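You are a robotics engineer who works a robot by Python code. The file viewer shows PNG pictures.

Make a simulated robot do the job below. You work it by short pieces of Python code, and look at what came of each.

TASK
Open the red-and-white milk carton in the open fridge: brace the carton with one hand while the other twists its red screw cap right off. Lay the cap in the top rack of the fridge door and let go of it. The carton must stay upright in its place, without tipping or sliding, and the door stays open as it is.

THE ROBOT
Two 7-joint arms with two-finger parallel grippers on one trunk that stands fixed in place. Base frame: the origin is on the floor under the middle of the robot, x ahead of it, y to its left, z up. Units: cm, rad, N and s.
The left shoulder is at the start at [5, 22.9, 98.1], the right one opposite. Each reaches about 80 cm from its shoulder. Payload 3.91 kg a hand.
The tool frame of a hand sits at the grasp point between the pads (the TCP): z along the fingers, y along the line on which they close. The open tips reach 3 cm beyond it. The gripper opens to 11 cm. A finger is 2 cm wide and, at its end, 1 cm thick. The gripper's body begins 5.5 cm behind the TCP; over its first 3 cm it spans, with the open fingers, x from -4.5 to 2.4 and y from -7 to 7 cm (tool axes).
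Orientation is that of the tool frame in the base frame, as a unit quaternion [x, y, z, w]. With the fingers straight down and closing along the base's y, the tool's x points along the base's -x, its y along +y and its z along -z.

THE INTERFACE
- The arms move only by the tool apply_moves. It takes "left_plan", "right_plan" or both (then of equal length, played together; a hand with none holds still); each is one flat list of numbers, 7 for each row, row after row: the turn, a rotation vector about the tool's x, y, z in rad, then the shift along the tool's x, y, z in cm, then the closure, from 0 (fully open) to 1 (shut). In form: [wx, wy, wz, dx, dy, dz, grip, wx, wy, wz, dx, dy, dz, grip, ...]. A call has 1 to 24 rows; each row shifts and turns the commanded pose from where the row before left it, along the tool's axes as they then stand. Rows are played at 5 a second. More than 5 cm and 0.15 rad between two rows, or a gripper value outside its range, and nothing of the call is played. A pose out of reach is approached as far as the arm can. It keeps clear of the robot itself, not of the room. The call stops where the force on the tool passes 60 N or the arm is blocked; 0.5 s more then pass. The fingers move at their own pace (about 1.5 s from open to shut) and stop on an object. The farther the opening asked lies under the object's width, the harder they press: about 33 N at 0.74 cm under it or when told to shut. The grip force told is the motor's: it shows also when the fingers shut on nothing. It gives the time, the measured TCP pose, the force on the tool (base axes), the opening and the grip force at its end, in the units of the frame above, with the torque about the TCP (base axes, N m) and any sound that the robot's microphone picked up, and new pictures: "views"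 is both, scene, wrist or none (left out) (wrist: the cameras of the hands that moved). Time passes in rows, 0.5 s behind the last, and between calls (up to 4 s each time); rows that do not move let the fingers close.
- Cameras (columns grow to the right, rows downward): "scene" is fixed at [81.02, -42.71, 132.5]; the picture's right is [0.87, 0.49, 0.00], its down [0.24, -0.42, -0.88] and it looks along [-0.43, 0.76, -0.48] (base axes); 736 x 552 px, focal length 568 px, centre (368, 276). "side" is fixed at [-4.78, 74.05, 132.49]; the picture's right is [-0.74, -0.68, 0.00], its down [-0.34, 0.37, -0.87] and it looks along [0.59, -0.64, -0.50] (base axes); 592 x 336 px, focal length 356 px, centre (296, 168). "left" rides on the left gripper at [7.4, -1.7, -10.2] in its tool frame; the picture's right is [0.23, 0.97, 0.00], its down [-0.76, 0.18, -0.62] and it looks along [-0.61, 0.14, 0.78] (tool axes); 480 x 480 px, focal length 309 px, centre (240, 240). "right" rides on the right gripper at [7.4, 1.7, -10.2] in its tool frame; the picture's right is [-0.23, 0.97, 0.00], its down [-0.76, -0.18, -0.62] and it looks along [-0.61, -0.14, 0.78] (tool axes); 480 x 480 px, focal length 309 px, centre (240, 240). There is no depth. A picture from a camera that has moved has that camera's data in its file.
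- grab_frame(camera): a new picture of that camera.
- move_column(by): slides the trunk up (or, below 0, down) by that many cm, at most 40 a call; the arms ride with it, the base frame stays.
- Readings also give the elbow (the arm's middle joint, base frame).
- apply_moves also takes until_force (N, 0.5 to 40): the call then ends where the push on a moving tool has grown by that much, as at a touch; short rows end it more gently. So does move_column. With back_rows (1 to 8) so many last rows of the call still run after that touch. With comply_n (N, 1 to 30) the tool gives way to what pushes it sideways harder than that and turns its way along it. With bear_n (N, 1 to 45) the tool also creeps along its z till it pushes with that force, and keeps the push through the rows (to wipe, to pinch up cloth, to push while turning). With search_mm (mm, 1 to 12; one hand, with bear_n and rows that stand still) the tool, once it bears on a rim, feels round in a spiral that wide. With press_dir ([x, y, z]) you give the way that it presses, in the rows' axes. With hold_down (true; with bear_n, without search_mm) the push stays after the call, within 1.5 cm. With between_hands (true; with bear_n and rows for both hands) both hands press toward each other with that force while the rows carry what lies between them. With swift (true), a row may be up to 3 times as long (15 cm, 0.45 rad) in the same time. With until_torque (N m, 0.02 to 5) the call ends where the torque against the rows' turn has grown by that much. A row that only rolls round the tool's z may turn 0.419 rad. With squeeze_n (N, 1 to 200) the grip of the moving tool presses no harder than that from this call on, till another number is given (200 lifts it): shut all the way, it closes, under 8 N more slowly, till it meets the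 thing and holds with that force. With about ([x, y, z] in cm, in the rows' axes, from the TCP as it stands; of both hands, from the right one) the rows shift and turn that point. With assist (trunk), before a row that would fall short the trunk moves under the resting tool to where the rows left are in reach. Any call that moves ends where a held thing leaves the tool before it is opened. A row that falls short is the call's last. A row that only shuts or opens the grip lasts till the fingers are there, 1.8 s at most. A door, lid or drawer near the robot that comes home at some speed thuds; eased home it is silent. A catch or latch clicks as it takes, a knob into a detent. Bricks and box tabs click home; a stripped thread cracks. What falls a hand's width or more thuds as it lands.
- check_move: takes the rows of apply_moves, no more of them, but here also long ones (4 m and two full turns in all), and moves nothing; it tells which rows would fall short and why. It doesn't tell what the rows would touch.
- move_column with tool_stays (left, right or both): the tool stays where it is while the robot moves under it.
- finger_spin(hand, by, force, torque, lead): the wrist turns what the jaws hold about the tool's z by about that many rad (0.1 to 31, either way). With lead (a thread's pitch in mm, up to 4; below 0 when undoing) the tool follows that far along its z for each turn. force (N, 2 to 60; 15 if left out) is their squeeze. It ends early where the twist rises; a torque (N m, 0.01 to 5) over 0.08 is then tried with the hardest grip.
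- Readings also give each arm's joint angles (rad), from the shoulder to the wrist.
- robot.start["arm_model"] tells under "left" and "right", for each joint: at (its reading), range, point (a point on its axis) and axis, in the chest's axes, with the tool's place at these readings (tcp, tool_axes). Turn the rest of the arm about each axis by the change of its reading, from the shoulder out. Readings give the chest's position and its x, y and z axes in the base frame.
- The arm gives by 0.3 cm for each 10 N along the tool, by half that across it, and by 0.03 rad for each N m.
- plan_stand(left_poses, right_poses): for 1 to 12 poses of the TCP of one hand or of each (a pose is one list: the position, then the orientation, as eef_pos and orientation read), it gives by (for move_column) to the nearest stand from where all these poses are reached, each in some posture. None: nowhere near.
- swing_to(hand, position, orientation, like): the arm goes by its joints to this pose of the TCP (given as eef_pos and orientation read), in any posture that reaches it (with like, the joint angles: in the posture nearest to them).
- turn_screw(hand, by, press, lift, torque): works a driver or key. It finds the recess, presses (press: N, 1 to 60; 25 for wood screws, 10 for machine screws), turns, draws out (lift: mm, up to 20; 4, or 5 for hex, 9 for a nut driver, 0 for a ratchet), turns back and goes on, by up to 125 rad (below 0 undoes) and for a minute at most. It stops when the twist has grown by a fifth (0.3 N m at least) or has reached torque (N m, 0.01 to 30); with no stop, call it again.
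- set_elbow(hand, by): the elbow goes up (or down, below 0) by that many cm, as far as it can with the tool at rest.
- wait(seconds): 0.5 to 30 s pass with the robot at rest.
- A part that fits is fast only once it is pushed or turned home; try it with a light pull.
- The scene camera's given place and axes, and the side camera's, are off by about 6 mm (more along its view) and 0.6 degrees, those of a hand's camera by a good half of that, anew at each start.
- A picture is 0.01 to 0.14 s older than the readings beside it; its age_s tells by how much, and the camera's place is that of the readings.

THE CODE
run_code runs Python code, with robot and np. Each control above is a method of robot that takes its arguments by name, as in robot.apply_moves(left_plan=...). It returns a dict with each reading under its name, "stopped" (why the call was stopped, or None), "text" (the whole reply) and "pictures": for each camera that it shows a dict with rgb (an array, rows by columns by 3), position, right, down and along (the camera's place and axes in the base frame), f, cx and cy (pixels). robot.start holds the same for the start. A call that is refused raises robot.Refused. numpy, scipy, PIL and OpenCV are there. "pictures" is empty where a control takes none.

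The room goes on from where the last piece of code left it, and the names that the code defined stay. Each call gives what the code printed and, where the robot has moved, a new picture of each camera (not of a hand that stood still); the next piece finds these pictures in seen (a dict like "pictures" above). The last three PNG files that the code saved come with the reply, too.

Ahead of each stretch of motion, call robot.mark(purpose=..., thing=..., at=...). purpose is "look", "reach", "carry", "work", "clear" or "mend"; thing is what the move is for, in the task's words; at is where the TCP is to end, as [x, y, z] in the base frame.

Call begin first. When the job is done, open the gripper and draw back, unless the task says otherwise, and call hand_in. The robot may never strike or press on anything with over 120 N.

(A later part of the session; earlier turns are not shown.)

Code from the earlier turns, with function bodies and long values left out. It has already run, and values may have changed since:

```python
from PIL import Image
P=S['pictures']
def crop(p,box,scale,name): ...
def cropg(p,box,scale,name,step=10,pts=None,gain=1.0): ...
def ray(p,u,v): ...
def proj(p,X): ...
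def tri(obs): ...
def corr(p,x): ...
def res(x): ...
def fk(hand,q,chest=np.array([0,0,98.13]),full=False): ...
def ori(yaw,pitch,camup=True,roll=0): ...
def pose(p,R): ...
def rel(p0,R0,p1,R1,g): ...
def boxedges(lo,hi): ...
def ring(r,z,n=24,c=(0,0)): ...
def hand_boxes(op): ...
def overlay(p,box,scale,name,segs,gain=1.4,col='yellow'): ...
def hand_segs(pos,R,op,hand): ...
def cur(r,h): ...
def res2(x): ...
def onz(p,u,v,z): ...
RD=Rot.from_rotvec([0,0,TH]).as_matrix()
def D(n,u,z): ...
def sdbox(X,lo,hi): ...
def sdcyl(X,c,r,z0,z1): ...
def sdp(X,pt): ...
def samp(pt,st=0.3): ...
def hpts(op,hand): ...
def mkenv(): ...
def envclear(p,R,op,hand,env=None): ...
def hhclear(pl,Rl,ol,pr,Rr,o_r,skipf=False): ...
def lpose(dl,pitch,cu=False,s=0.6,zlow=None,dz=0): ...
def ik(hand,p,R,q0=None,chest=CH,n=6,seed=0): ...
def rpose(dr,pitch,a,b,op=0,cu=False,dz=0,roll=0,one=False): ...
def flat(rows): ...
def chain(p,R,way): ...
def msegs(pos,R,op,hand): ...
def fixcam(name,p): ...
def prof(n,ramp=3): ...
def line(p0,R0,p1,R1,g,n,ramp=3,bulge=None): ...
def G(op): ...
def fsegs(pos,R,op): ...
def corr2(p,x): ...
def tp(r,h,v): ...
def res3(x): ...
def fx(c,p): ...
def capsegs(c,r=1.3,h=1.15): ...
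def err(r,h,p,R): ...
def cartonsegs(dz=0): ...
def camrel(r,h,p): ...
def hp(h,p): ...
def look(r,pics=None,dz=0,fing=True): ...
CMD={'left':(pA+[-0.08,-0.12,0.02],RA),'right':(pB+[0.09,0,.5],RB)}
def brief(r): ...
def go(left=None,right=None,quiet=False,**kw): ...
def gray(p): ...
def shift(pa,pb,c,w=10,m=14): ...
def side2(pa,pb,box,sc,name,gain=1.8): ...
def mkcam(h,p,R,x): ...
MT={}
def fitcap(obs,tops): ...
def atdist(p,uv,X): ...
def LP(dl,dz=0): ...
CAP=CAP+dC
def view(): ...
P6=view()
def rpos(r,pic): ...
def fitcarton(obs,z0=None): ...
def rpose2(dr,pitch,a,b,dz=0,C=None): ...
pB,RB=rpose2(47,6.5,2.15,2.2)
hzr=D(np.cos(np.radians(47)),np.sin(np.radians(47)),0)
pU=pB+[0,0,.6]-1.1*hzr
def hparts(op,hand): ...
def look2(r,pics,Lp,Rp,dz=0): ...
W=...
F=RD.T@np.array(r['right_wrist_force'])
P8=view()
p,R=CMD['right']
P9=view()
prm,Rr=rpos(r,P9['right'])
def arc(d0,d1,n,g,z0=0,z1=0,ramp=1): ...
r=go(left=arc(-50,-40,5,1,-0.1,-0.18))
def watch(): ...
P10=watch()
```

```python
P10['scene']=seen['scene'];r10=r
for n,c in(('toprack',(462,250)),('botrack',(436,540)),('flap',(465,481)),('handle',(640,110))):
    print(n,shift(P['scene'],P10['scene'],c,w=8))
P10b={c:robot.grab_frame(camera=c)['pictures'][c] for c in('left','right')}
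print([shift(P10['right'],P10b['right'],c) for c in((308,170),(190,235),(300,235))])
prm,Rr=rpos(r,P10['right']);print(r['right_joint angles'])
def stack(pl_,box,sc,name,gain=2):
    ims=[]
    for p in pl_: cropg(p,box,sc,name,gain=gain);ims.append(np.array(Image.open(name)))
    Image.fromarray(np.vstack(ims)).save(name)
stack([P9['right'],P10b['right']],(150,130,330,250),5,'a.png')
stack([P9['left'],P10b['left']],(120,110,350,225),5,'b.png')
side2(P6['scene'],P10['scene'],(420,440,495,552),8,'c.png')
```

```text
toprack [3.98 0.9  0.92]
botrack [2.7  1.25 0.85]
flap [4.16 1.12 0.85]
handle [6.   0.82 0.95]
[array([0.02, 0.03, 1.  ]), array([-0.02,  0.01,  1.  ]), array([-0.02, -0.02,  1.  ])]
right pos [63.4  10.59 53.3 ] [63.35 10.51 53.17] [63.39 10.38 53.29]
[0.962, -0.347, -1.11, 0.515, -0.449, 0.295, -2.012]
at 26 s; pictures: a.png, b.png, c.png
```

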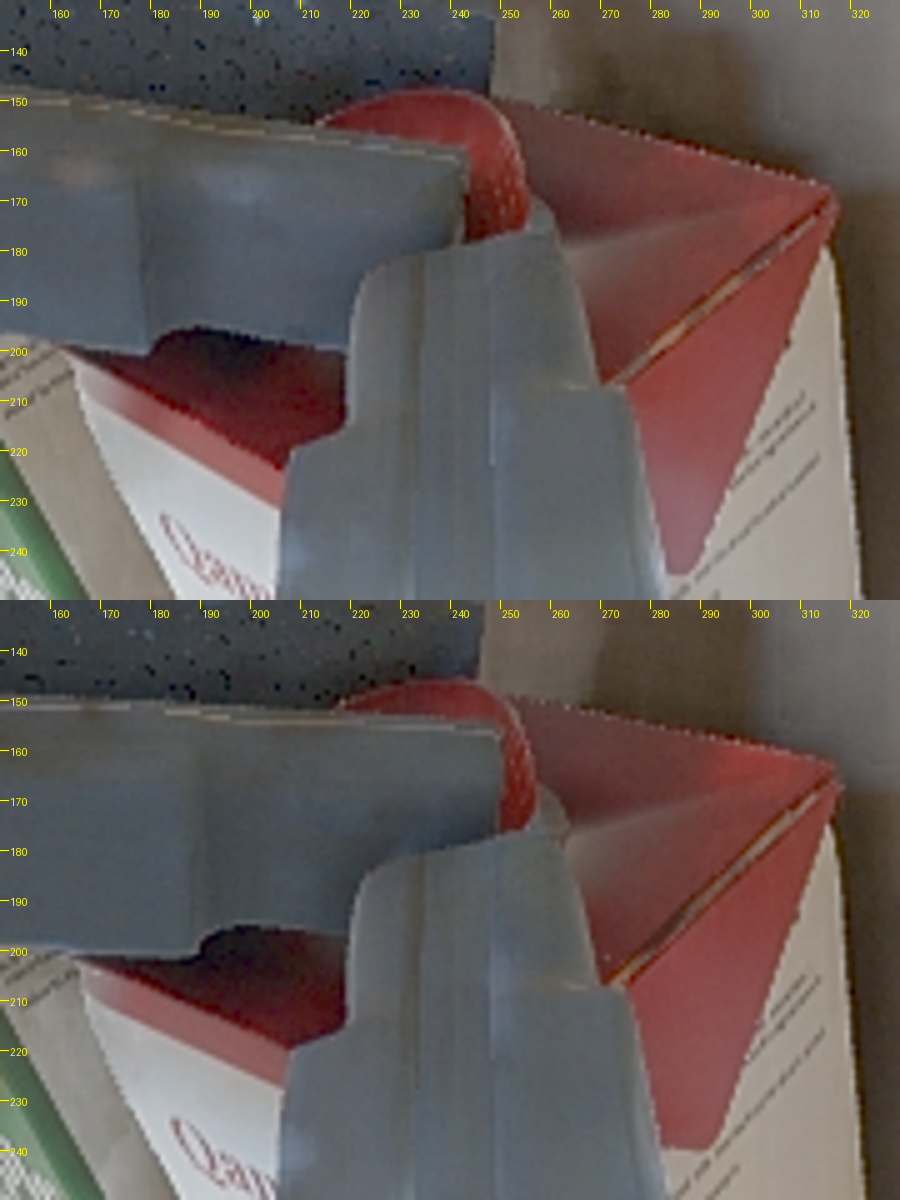

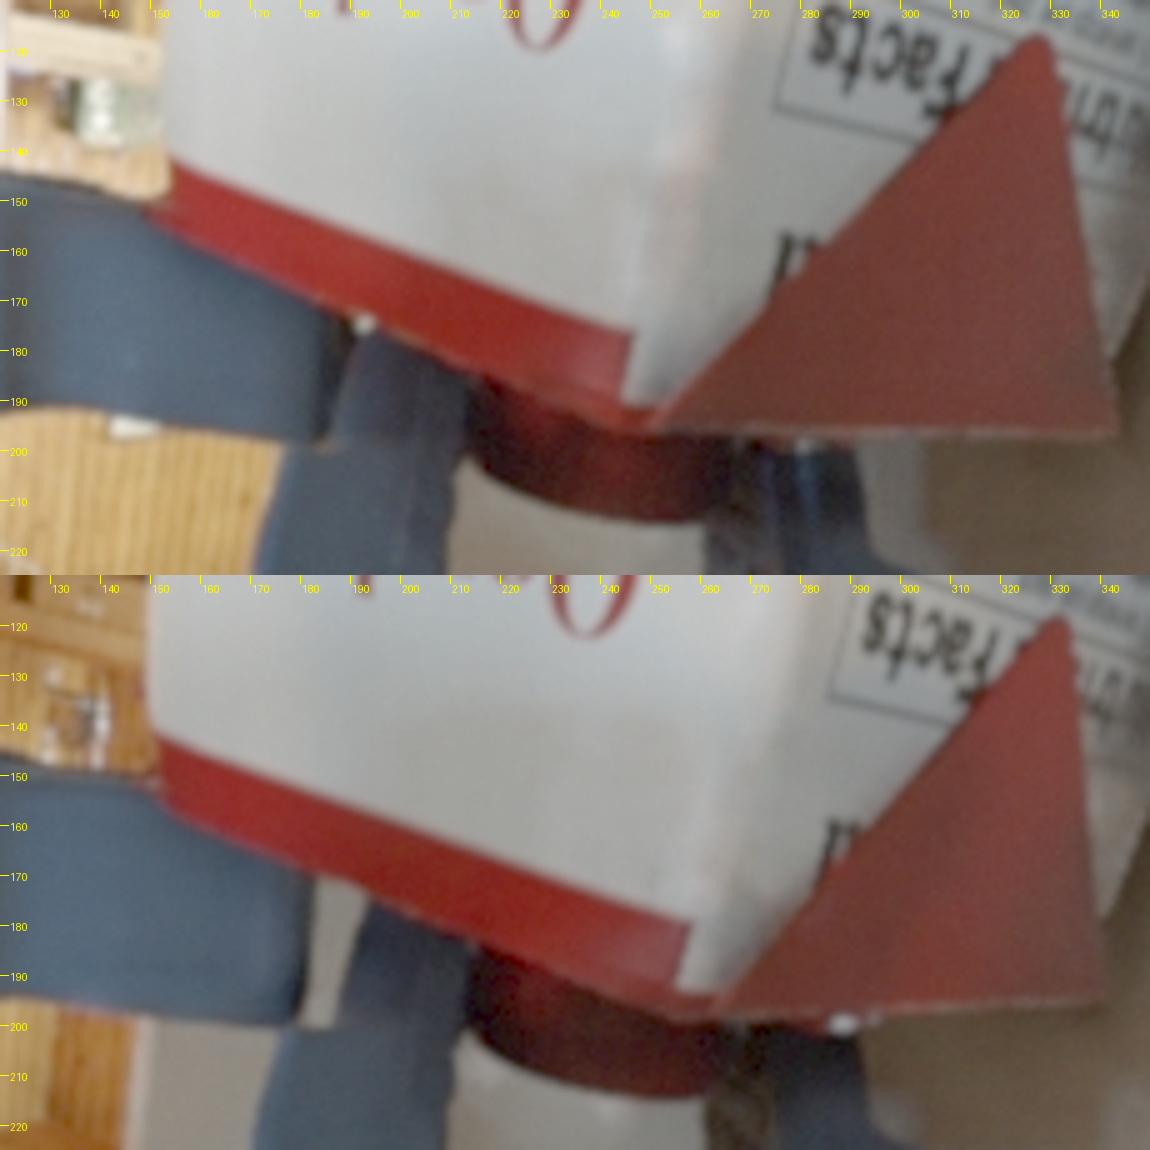

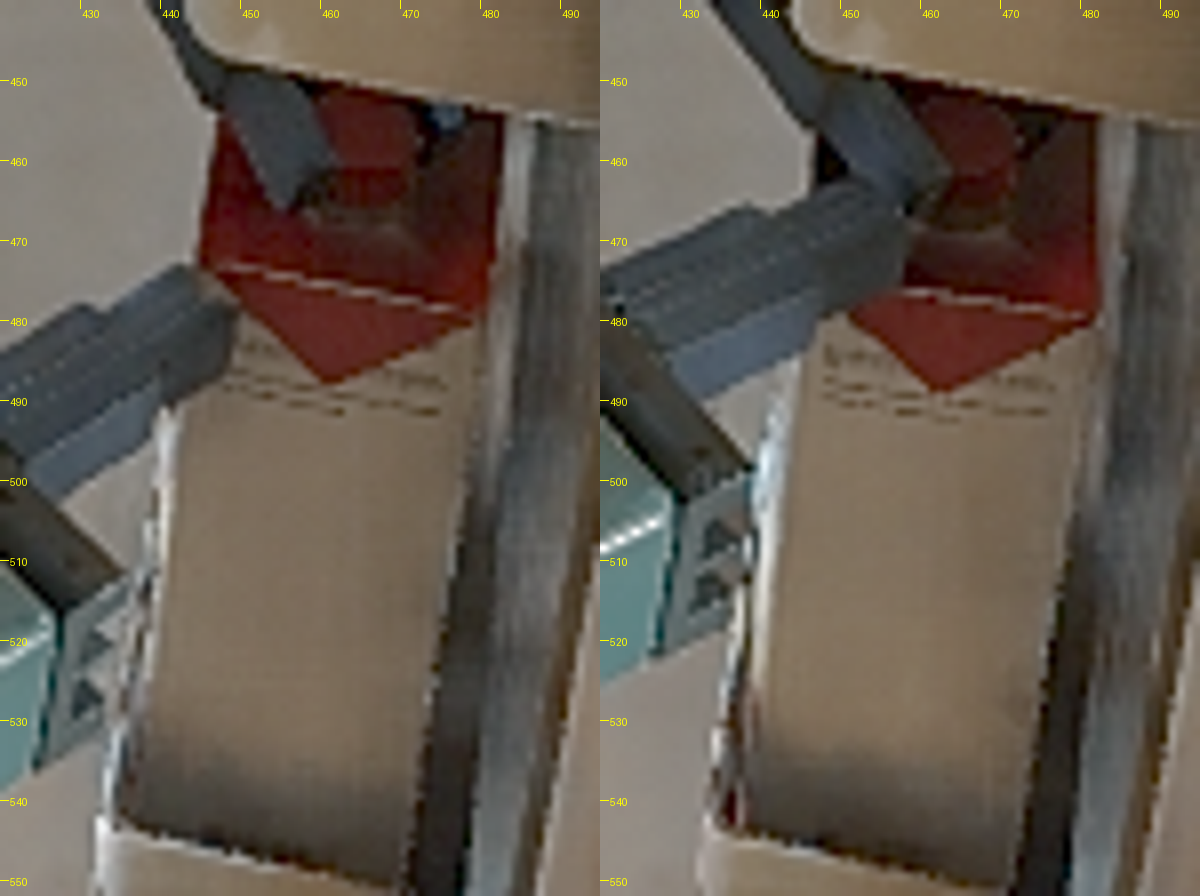

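```python
r=robot.wait(seconds=0.5);brief(r)
for h in('left','right'):print(h,RD.T@np.array(r.get(h+'_mean force',[0,0,0])))
P11={c:robot.grab_frame(camera=c)['pictures'][c] for c in('left','right')}
print([shift(P10['right'],P11['right'],c) for c in((308,170),(190,235),(300,235))])
cr=mkcam('right',D(63.4,10.48,53.28),Rr,MT['right'])
print('before',fitcarton([(cr,'ff',(161.5,199.5)),(cr,'nb',(317,168))],52.3))
print('after',fitcarton([(cr,'ff',(164,201)),(cr,'nb',(317.5,163))],52.3))
cl=mkcam('left',*LP(-50),MT['left']);print(fitcarton([(cl,'nf',(148.5,152.5)),(cl,'ff',(245.5,197)),(cl,'fb',(343,197.7))]))
cl=mkcam('left',*LP(-40.5,-.1),MT['left']);print(fitcarton([(cl,'nf',(146,154)),(cl,'ff',(257,199.5)),(cl,'fb',(341,196))]))
```

```text
t 26.3 stop None
  left err [0.05 0.04 0.24] [ 0.07 -0.27 -0.77] F [ 1.28  1.32 -0.3 ] T [ 0.17  0.13 -0.2 ] op 2.61 32.9
  right err [-0.12  0.13 -0.11] [ 0.12 -0.13 -0.07] F [-1.55 -1.97 16.8 ] T [ 0.3  -0.31  0.03] op 0.0 23.3
left [ 1.31  1.98 -0.09]
right [-0.98 -1.63 16.13]
[array([-0.01,  0.05,  0.98]), array([-0.06,  0.07,  0.98]), array([-0.03, -0.03,  1.  ])]
before (array([66.77, 15.19, 52.18,  2.19]), array([-0.83, -0.27,  0.61, -0.21, -1.19]))
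after (array([67.02, 15.24, 52.15,  6.76]), array([-1.03, -0.2 ,  0.78, -0.42, -1.53]))
(array([66.84, 15.13, 52.28,  1.19]), array([-0.1 ,  0.12,  0.11, -0.39, -0.06,  0.44]))
(array([66.83, 15.15, 52.19,  6.04]), array([ 0.04, -0.49,  0.11, -0.09, -0.21,  0.66]))
at 26 s; pictures: scene, side
```

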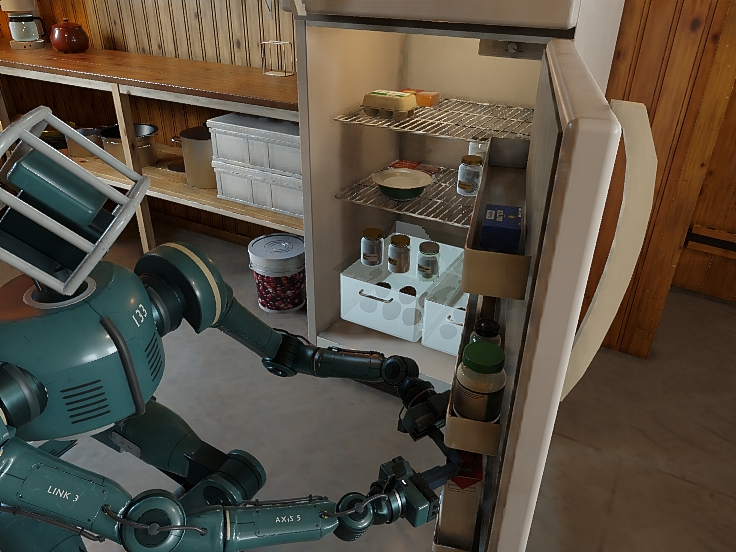

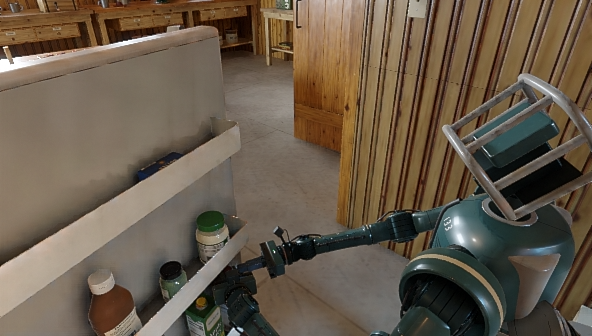

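```python
def captorque(r):
    p,R=cur(r,'left');F=np.array(r['left_wrist_force']);T=np.array(r['left_torque'])
    return (T-np.cross((D(*CAP)-p)/100,F))[2]
r=go(left=arc(-40,-33,4,1,-0.18,-0.18))
print(captorque(r))
P12=view();print([shift(P10['right'],P12['right'],c) for c in((308,165),(190,235),(300,230))])
stack([P10b['right'],P12['right']],(150,130,330,250),5,'a.png')
stack([P10b['left'],P12['left']],(120,110,350,225),5,'b.png')
```

```text
t 27.5 stop None
  left err [-0.01  0.2   0.07] [ 0.01 -0.48 -0.24] F [2.4  2.06 0.  ] T [ 0.22  0.08 -0.14] op 2.61 32.9
  right err [-0.14  0.15 -0.11] [ 0.03 -0.07  0.18] F [-1.07 -2.1  16.2 ] T [ 0.34 -0.32  0.01] op 0.0 23.2
-0.2070473706061311
[array([0.07, 0.39, 0.83]), array([-0.18,  1.19,  0.88]), array([0.05, 0.19, 0.97])]
at 27 s; pictures: scene, left, side, a.png, b.png
```

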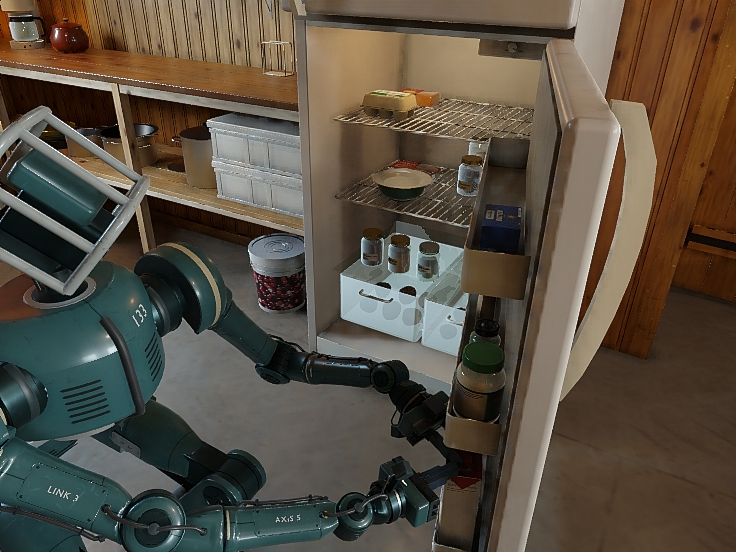

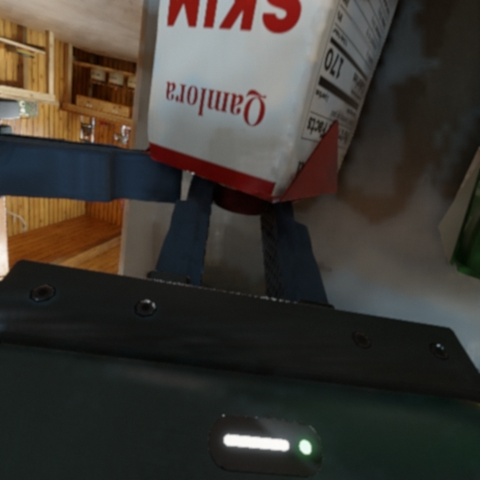

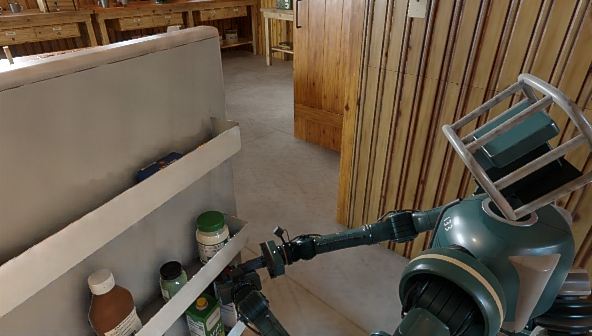

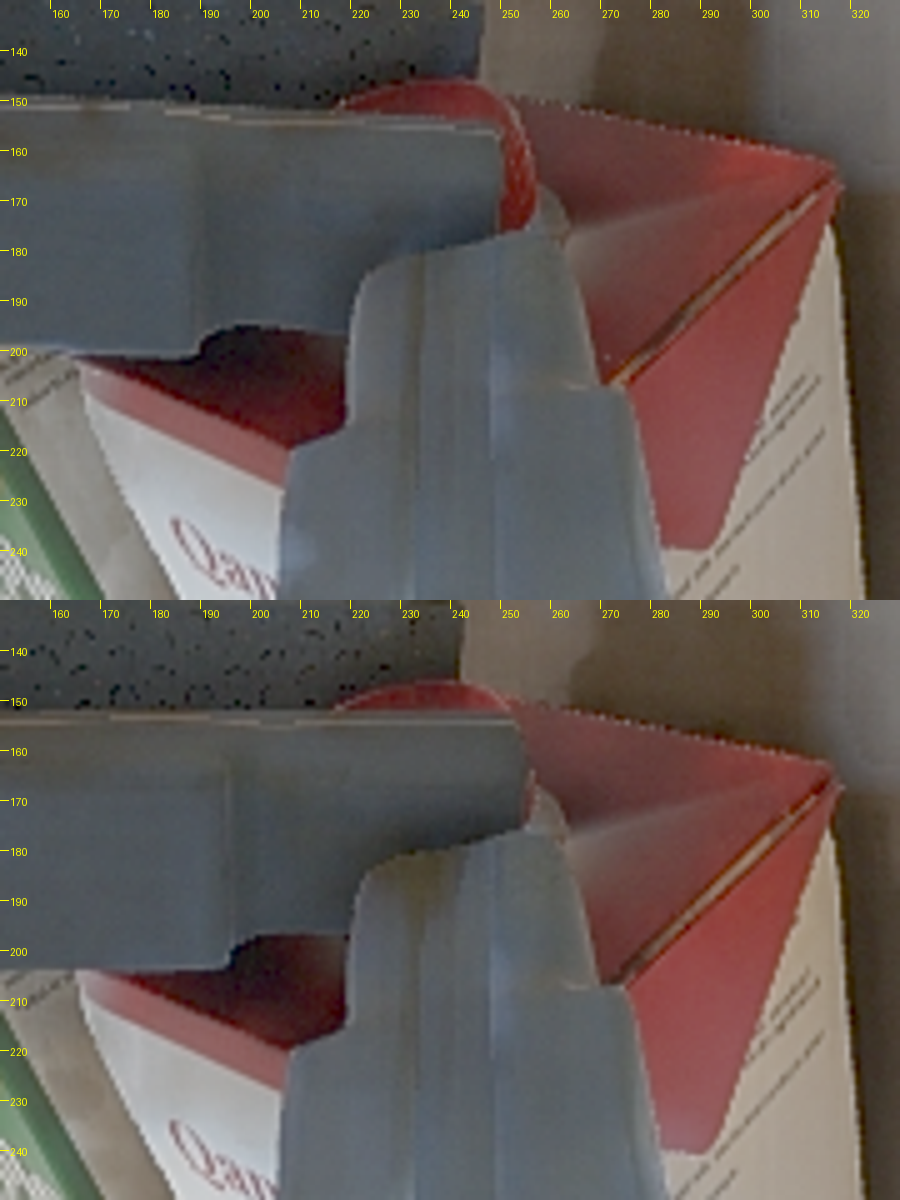

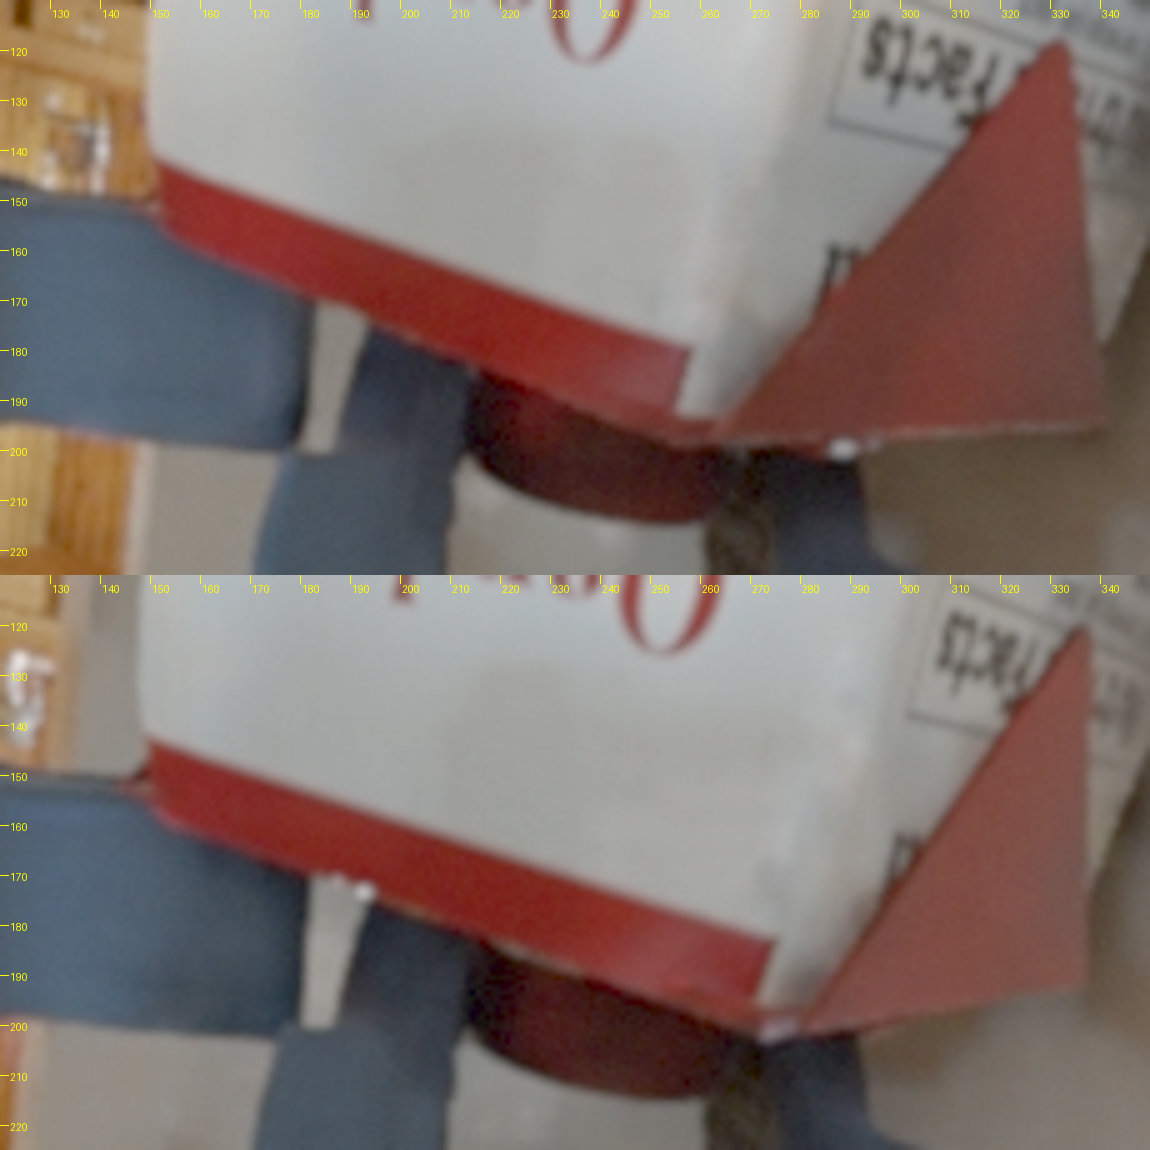

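```python
CAP=CAP+[0.04,0.04,0]
OP=G(3.08)
W=arc(-33,-26,3,1,-0.18,-0.18);W+=[(W[-1][0],W[-1][1],1),(W[-1][0],W[-1][1],OP)]
r=go(left=W)
P13=view();print([shift(P12['right'],P13['right'],c) for c in((308,165),(190,235),(300,230))])
stack([P12['right'],P13['right']],(150,130,330,250),5,'a.png')
stack([P12['left'],P13['left']],(120,110,350,225),5,'b.png')
```

```text
t 29.5 stop None
  left err [0.02 0.01 0.22] [-0.34 -0.5  -0.06] F [-0.67  0.59  0.7 ] T [-0.04 -0.03  0.01] op 3.07 0.1
  right err [-0.1   0.1  -0.11] [ 0.12 -0.13 -0.07] F [-1.43 -1.9  16.1 ] T [ 0.34 -0.35 -0.03] op 0.0 22.9
[array([-0.5 , -0.83,  0.83]), array([-0.09, -0.84,  0.86]), array([ 0.06, -1.74,  0.97])]
at 30 s; pictures: scene, left, side, a.png, b.png
```

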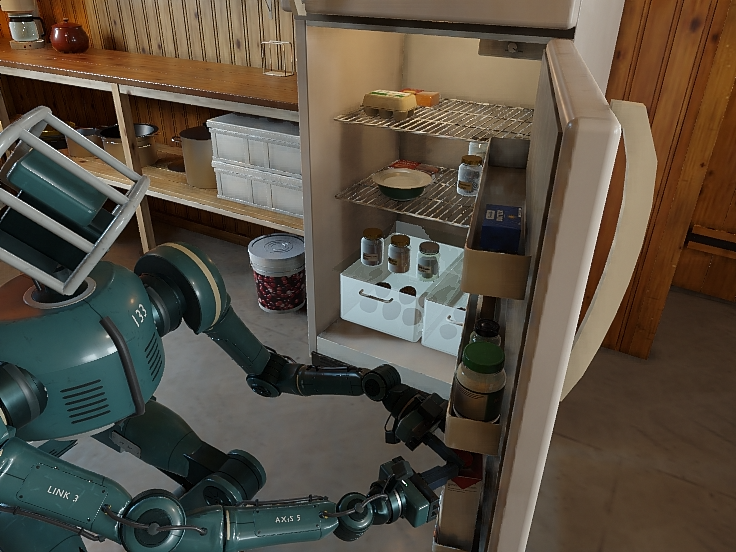

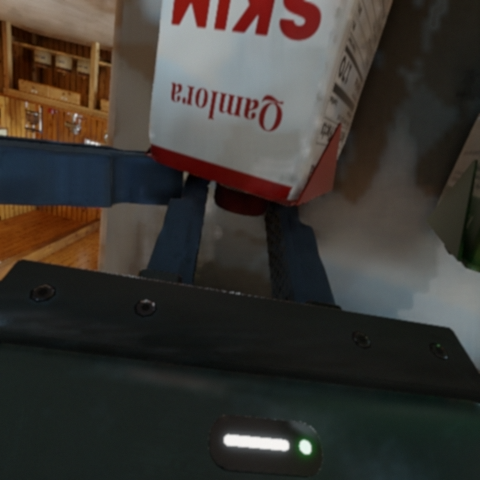

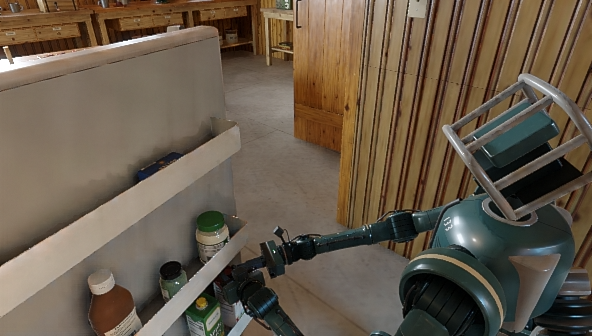

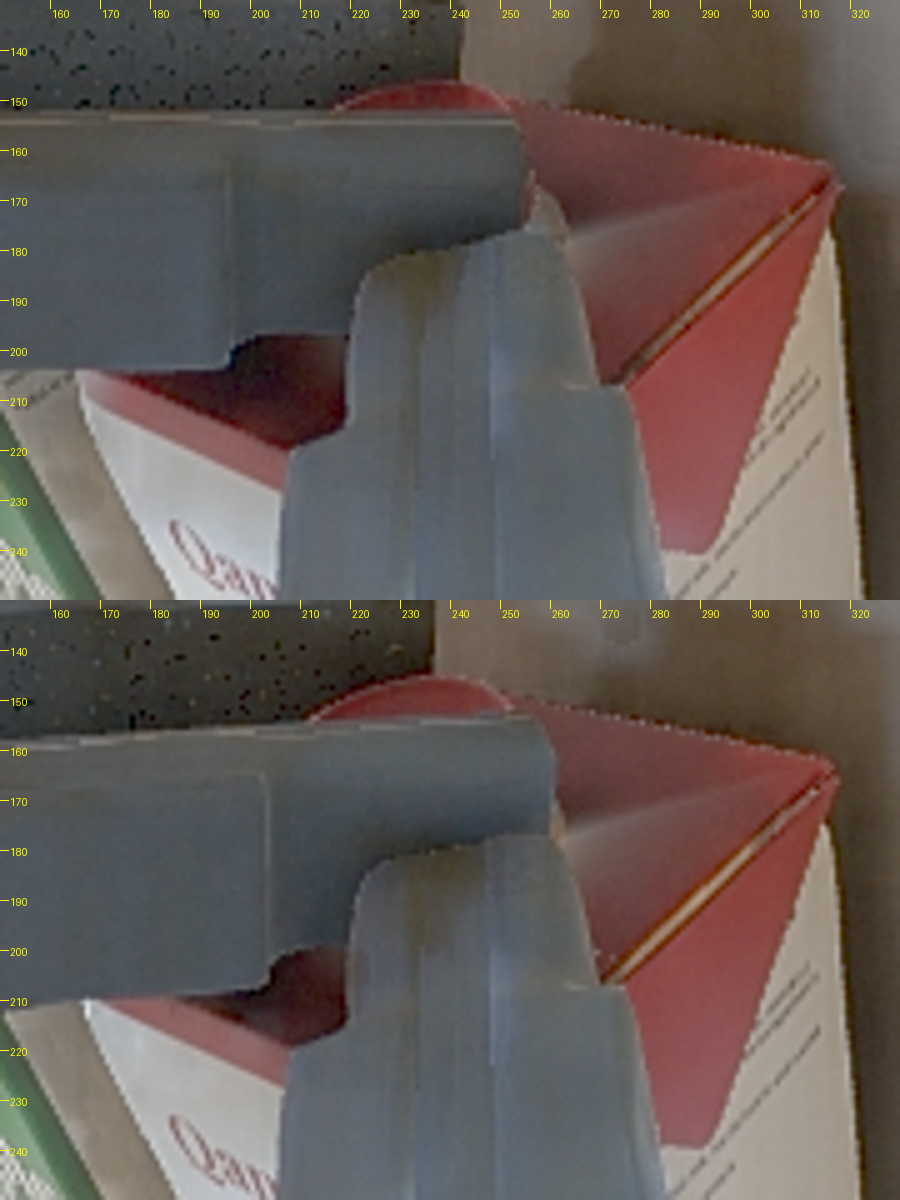

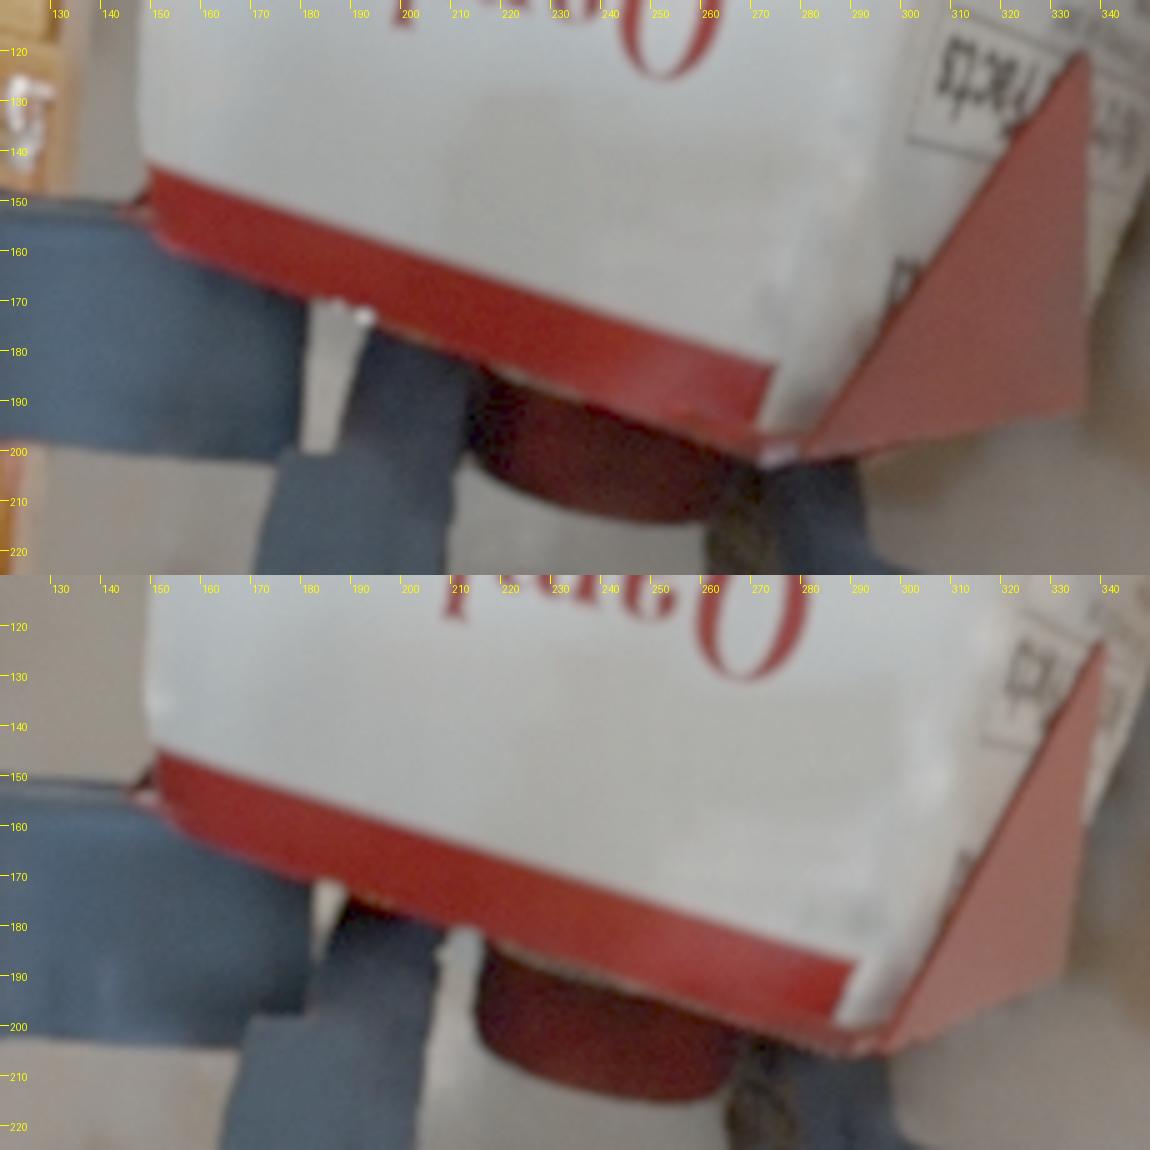

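```python
CAP=CAP+[0.035,0.06,0]
p2,R2=rpose2(47,4.9,2.37,1.97,C=np.array([CAP[0],CAP[1],51.95]))
print([(dl,hhclear(*LP(dl,-.08),3.08,p2,R2,0)[0]) for dl in(-52,-40,-30,-26,-24,-22,-20)])
print([(dl,envclear(*LP(dl,-.08),3.08,'left')) for dl in(-50,-52,-54)])
D0,D1=-52,-24;DZ=-0.08;DL=-26;TURN=19
def stroke(dzrise=0.02):
    global DZ,DL,TURN
    W=[]
    if r['left_opening']<2.9: W+=[(*CMD['left'],OP)]
    W+=arc(DL,D0,5,OP,DZ,DZ);W+=[W[-1],(W[-1][0],W[-1][1],1)]
    W+=arc(D0,D1,5,1,DZ,DZ+dzrise)
    rr=go(left=W,quiet=True);DZ+=dzrise;DL=D1;TURN+=D1-D0
    print('turn',TURN,'t',rr['time'],rr['stopped'],'FL',RD.T@np.array(rr['left_wrist_force']),'tq',round(captorque(rr),2),'op',rr['left_opening'],'FR',RD.T@np.array(rr['right_wrist_force']),'eR',err(rr,'right',*CMD['right'])[0])
    for l in rr['text'].split('\n'):
        if not l.startswith(('time','left_','right_','left joints','right joints','trunk','chest')):print('  >',l)
    return rr
r=stroke()
P14=view();print([shift(P13['right'],P14['right'],c) for c in((308,165),(190,235),(300,230))])
stack([P13['right'],P14['right']],(150,130,330,250),5,'a.png')
stack([P13['left'],P14['left']],(120,110,350,225),5,'b.png')
```

```text
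[(-52, 0.23), (-40, 0.32), (-30, 0.18), (-26, 0.11), (-24, 0.06), (-22, 0.01), (-20, -0.04)]
[(-50, (0.59, 'body', 'jcap')), (-52, (0.4, 'body', 'jcap')), (-54, (0.32, 'body', 'jcap'))]
turn 47 t 32.7 None FL [1.39 2.53 1.4 ] tq -0.04 op 2.64 FR [-0.93 -0.38 15.9 ] eR [-0.14  0.14 -0.11]
[array([ 3.98, -1.86,  0.84]), array([ 4.  , -1.2 ,  0.89]), array([ 4.08, -1.83,  0.98])]
at 33 s; pictures: scene, left, side, a.png, b.png
```

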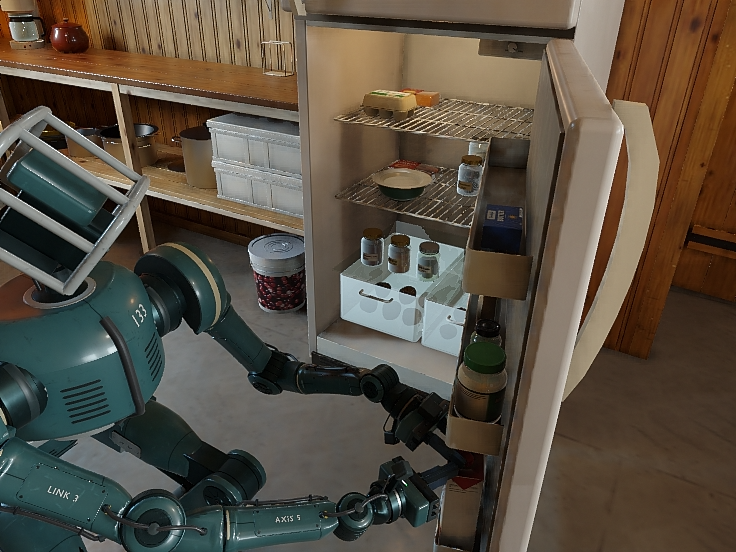

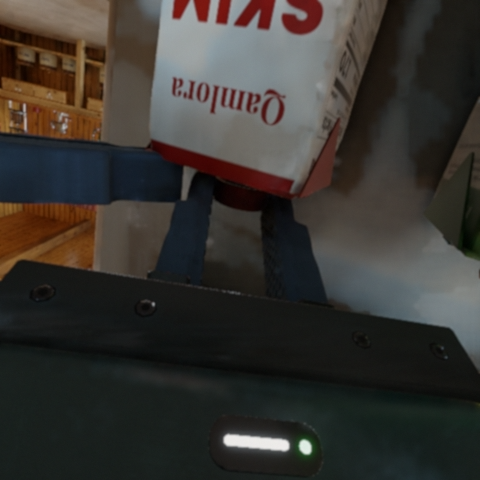

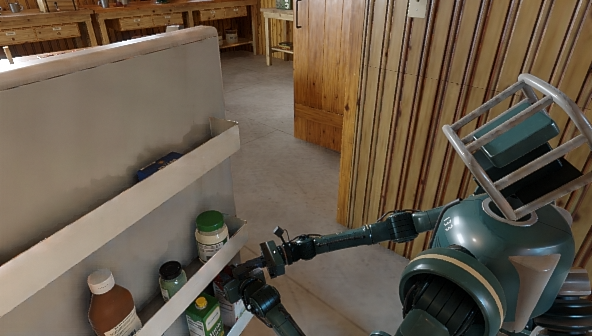

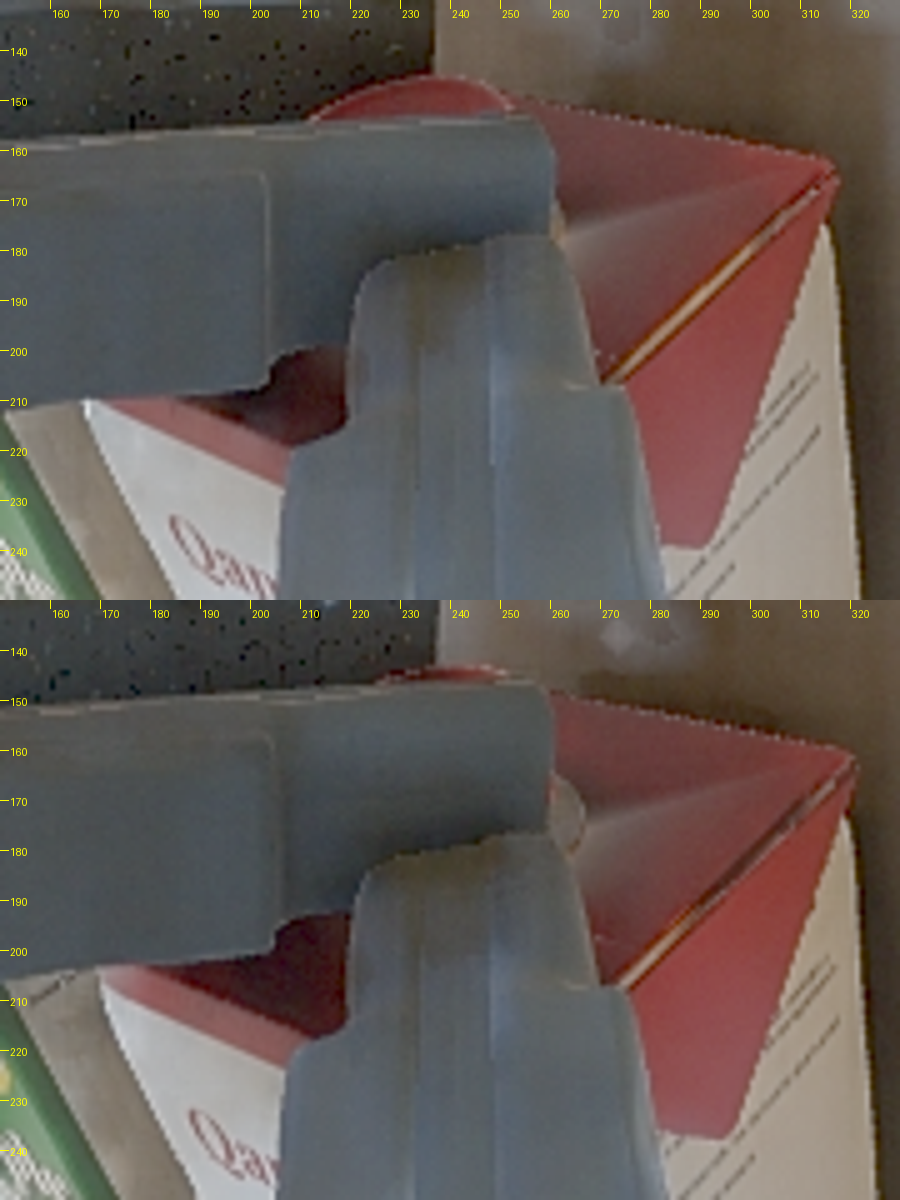

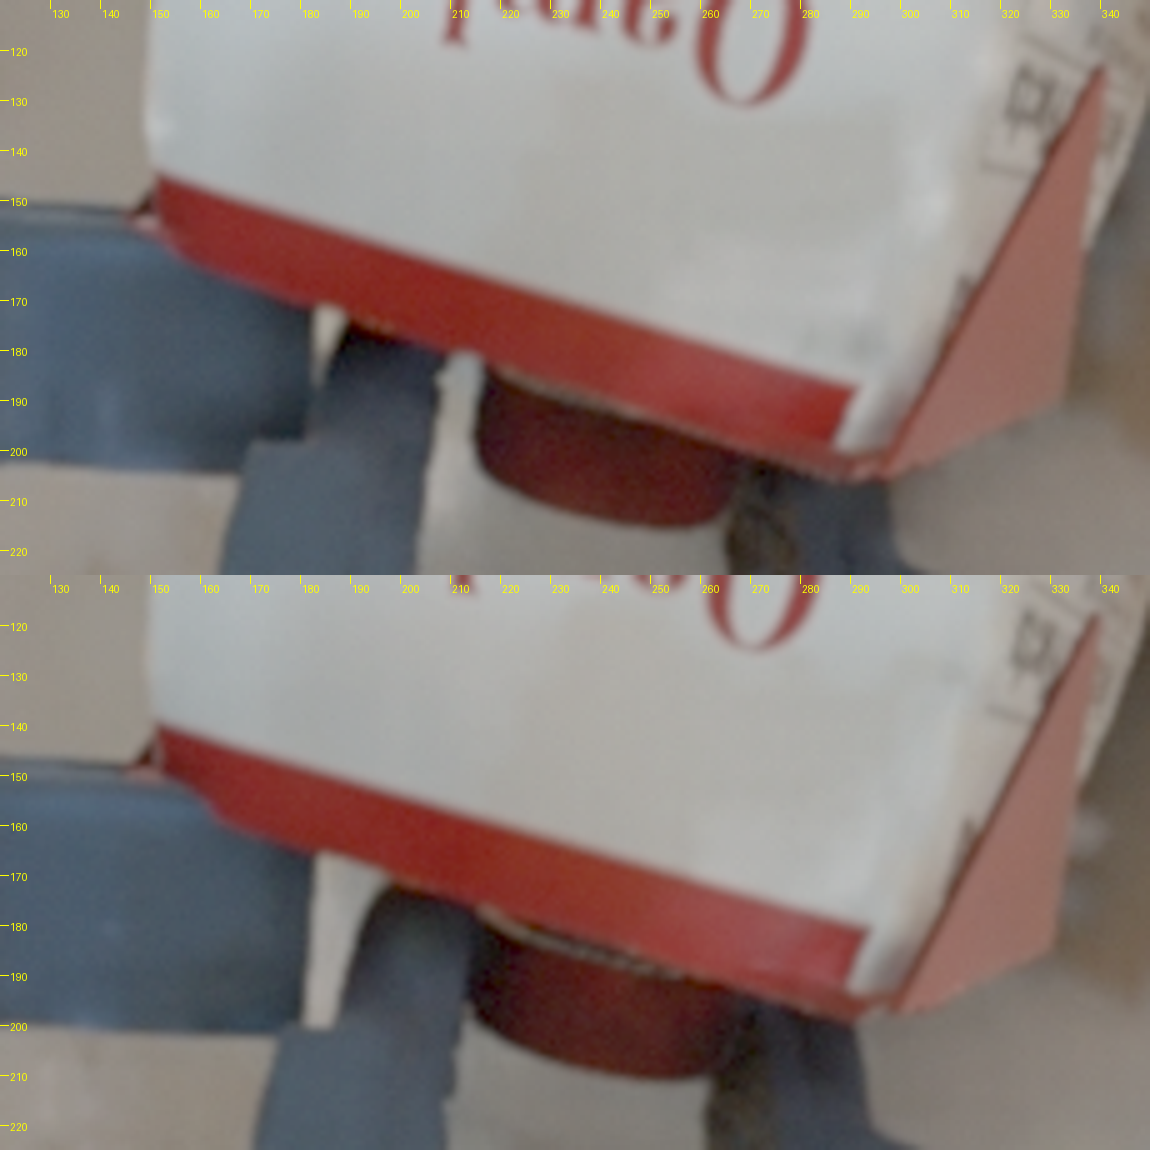

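```python
P14['scene']=seen['scene'];P14['side']=seen['side']
def door(pic):
    return [shift(P['scene'],pic,c,w=8)[:2] for c in((462,250),(436,540),(640,110))]
print(door(P10['scene']),door(P14['scene']))
cr=mkcam('right',D(63.4,10.48,53.28),Rr,MT['right'])
print(fitcarton([(cr,'ff',(168,200)),(cr,'nb',(321.3,160.5))],52.3))
cl=mkcam('left',*CMD['left'],MT['left']);print(fitcarton([(cl,'nf',(145,149.5)),(cl,'ff',(291,200)),(cl,'fb',(330.5,184))]),CAP)
print(r['text'])
side2(P['scene'],P14['scene'],(420,440,495,552),8,'a.png')
side2(P['side'],P14['side'],(175,255,265,336),7,'b.png')
```

```text
[array([3.98, 0.9 ]), array([2.7 , 1.25]), array([6.  , 0.82])] [array([4.08, 1.02]), array([4.14, 1.78]), array([8.  , 0.67])]
(array([67.27, 15.13, 52.15,  7.82]), array([-0.98, -0.14,  0.75, -0.45, -1.48]))
(array([67.1 , 15.17, 52.01,  7.76]), array([-0.61,  1.54,  0.52, -2.48, -0.03,  1.89])) [66.89 15.21 53.75]
time: 32.7
left_eef_pos: [58.78, 32.16, 54.77]
left_orientation: [0.067, 0.805, -0.048, 0.588]
left_wrist_force: [0.7, 2.8, 1.4]
left_torque: [-0.08, -0.06, 0.02]
left_opening: 2.64
left_grip_force: 33.0
left_joint angles: [0.199, 0.438, 0.021, 1.761, 0.604, -0.695, -0.141]
left_elbow: [12.53, 36.0, 50.94]
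right_eef_pos: [58.6, 26.38, 53.3]
right_orientation: [0.63, 0.381, 0.58, -0.349]
right_wrist_force: [-0.8, -0.6, 15.9]
right_still pressing with: 17
right_torque: [0.42, -0.21, 0.01]
right_opening: 0.0
right_grip_force: 23.1
right_joint angles: [0.962, -0.349, -1.11, 0.515, -0.449, 0.297, -2.011]
right_elbow: [29.18, -10.66, 62.65]
left joints allow a turn about the tool's z of: [5.411, -0.524]
trunk travel left (down, up): [0.0, 50.3]
chest position: [-0.03, -0.09, 78.0]
chest axes: [[1.0, 0.0, 0.0017], [0.0, 1.0, 0.0008], [-0.0017, -0.0008, 1.0]]
at 33 s; pictures: a.png, b.png
```

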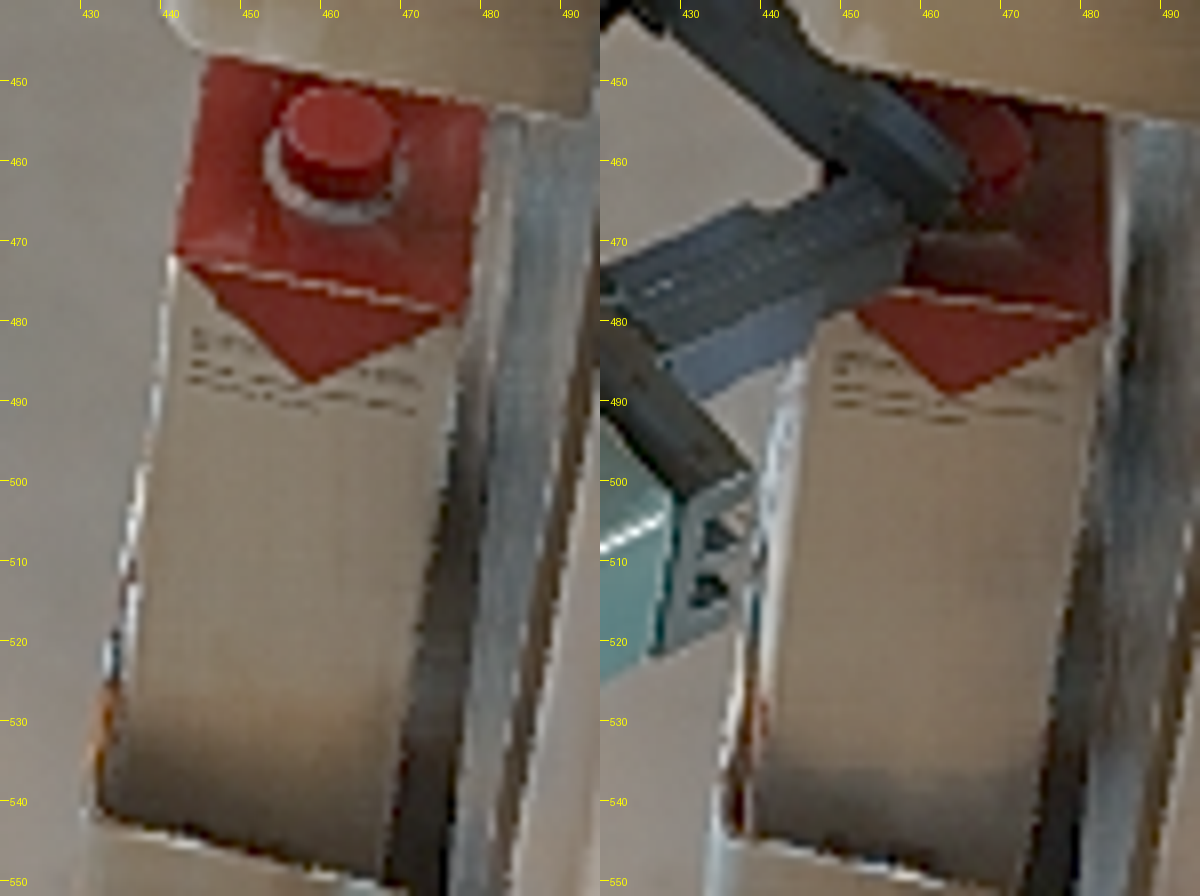

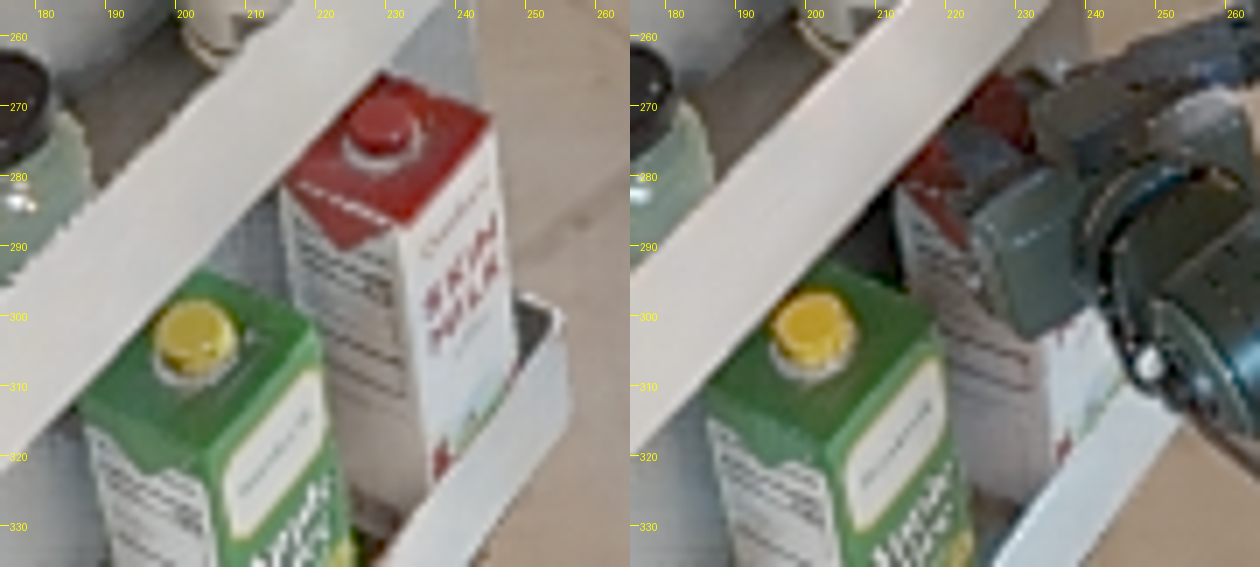

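```python
p,R=CMD['left']
robot.mark(purpose='mend',thing='milk carton',at=[float(x) for x in p+D(-.35,.07,0)])
r=go(left=[(p+D(-.35,.07,0)*k/3,R,1) for k in(1,2,3)])
def rshift(ref=None):
    pic=robot.grab_frame(camera='right')['pictures']['right'];ref=ref or P13['right']
    s=np.array([shift(ref,pic,c) for c in((308,165),(190,235),(300,230))]);print('shift',s[:,:2].ravel());return pic,s
rshift();print(door(robot.grab_frame(camera='scene')['pictures']['scene']))
```

```text
t 33.6 stop None
  left err [0.08 0.08 0.14] [-0.01 -0.3  -0.04] F [1.95 2.69 1.8 ] T [-0.02 -0.01  0.05] op 2.64 32.9
  right err [-0.22  0.05 -0.06] [-0.22  0.19  0.04] F [-2.6  -0.45 15.8 ] T [ 0.33 -0.29  0.05] op 0.0 22.9
shift [1.13 0.12 0.98 0.85 1.13 0.34]
[array([3.24, 0.74]), array([2.88, 0.96]), array([4.85, 1.29])]
at 34 s; pictures: scene, left, side
```

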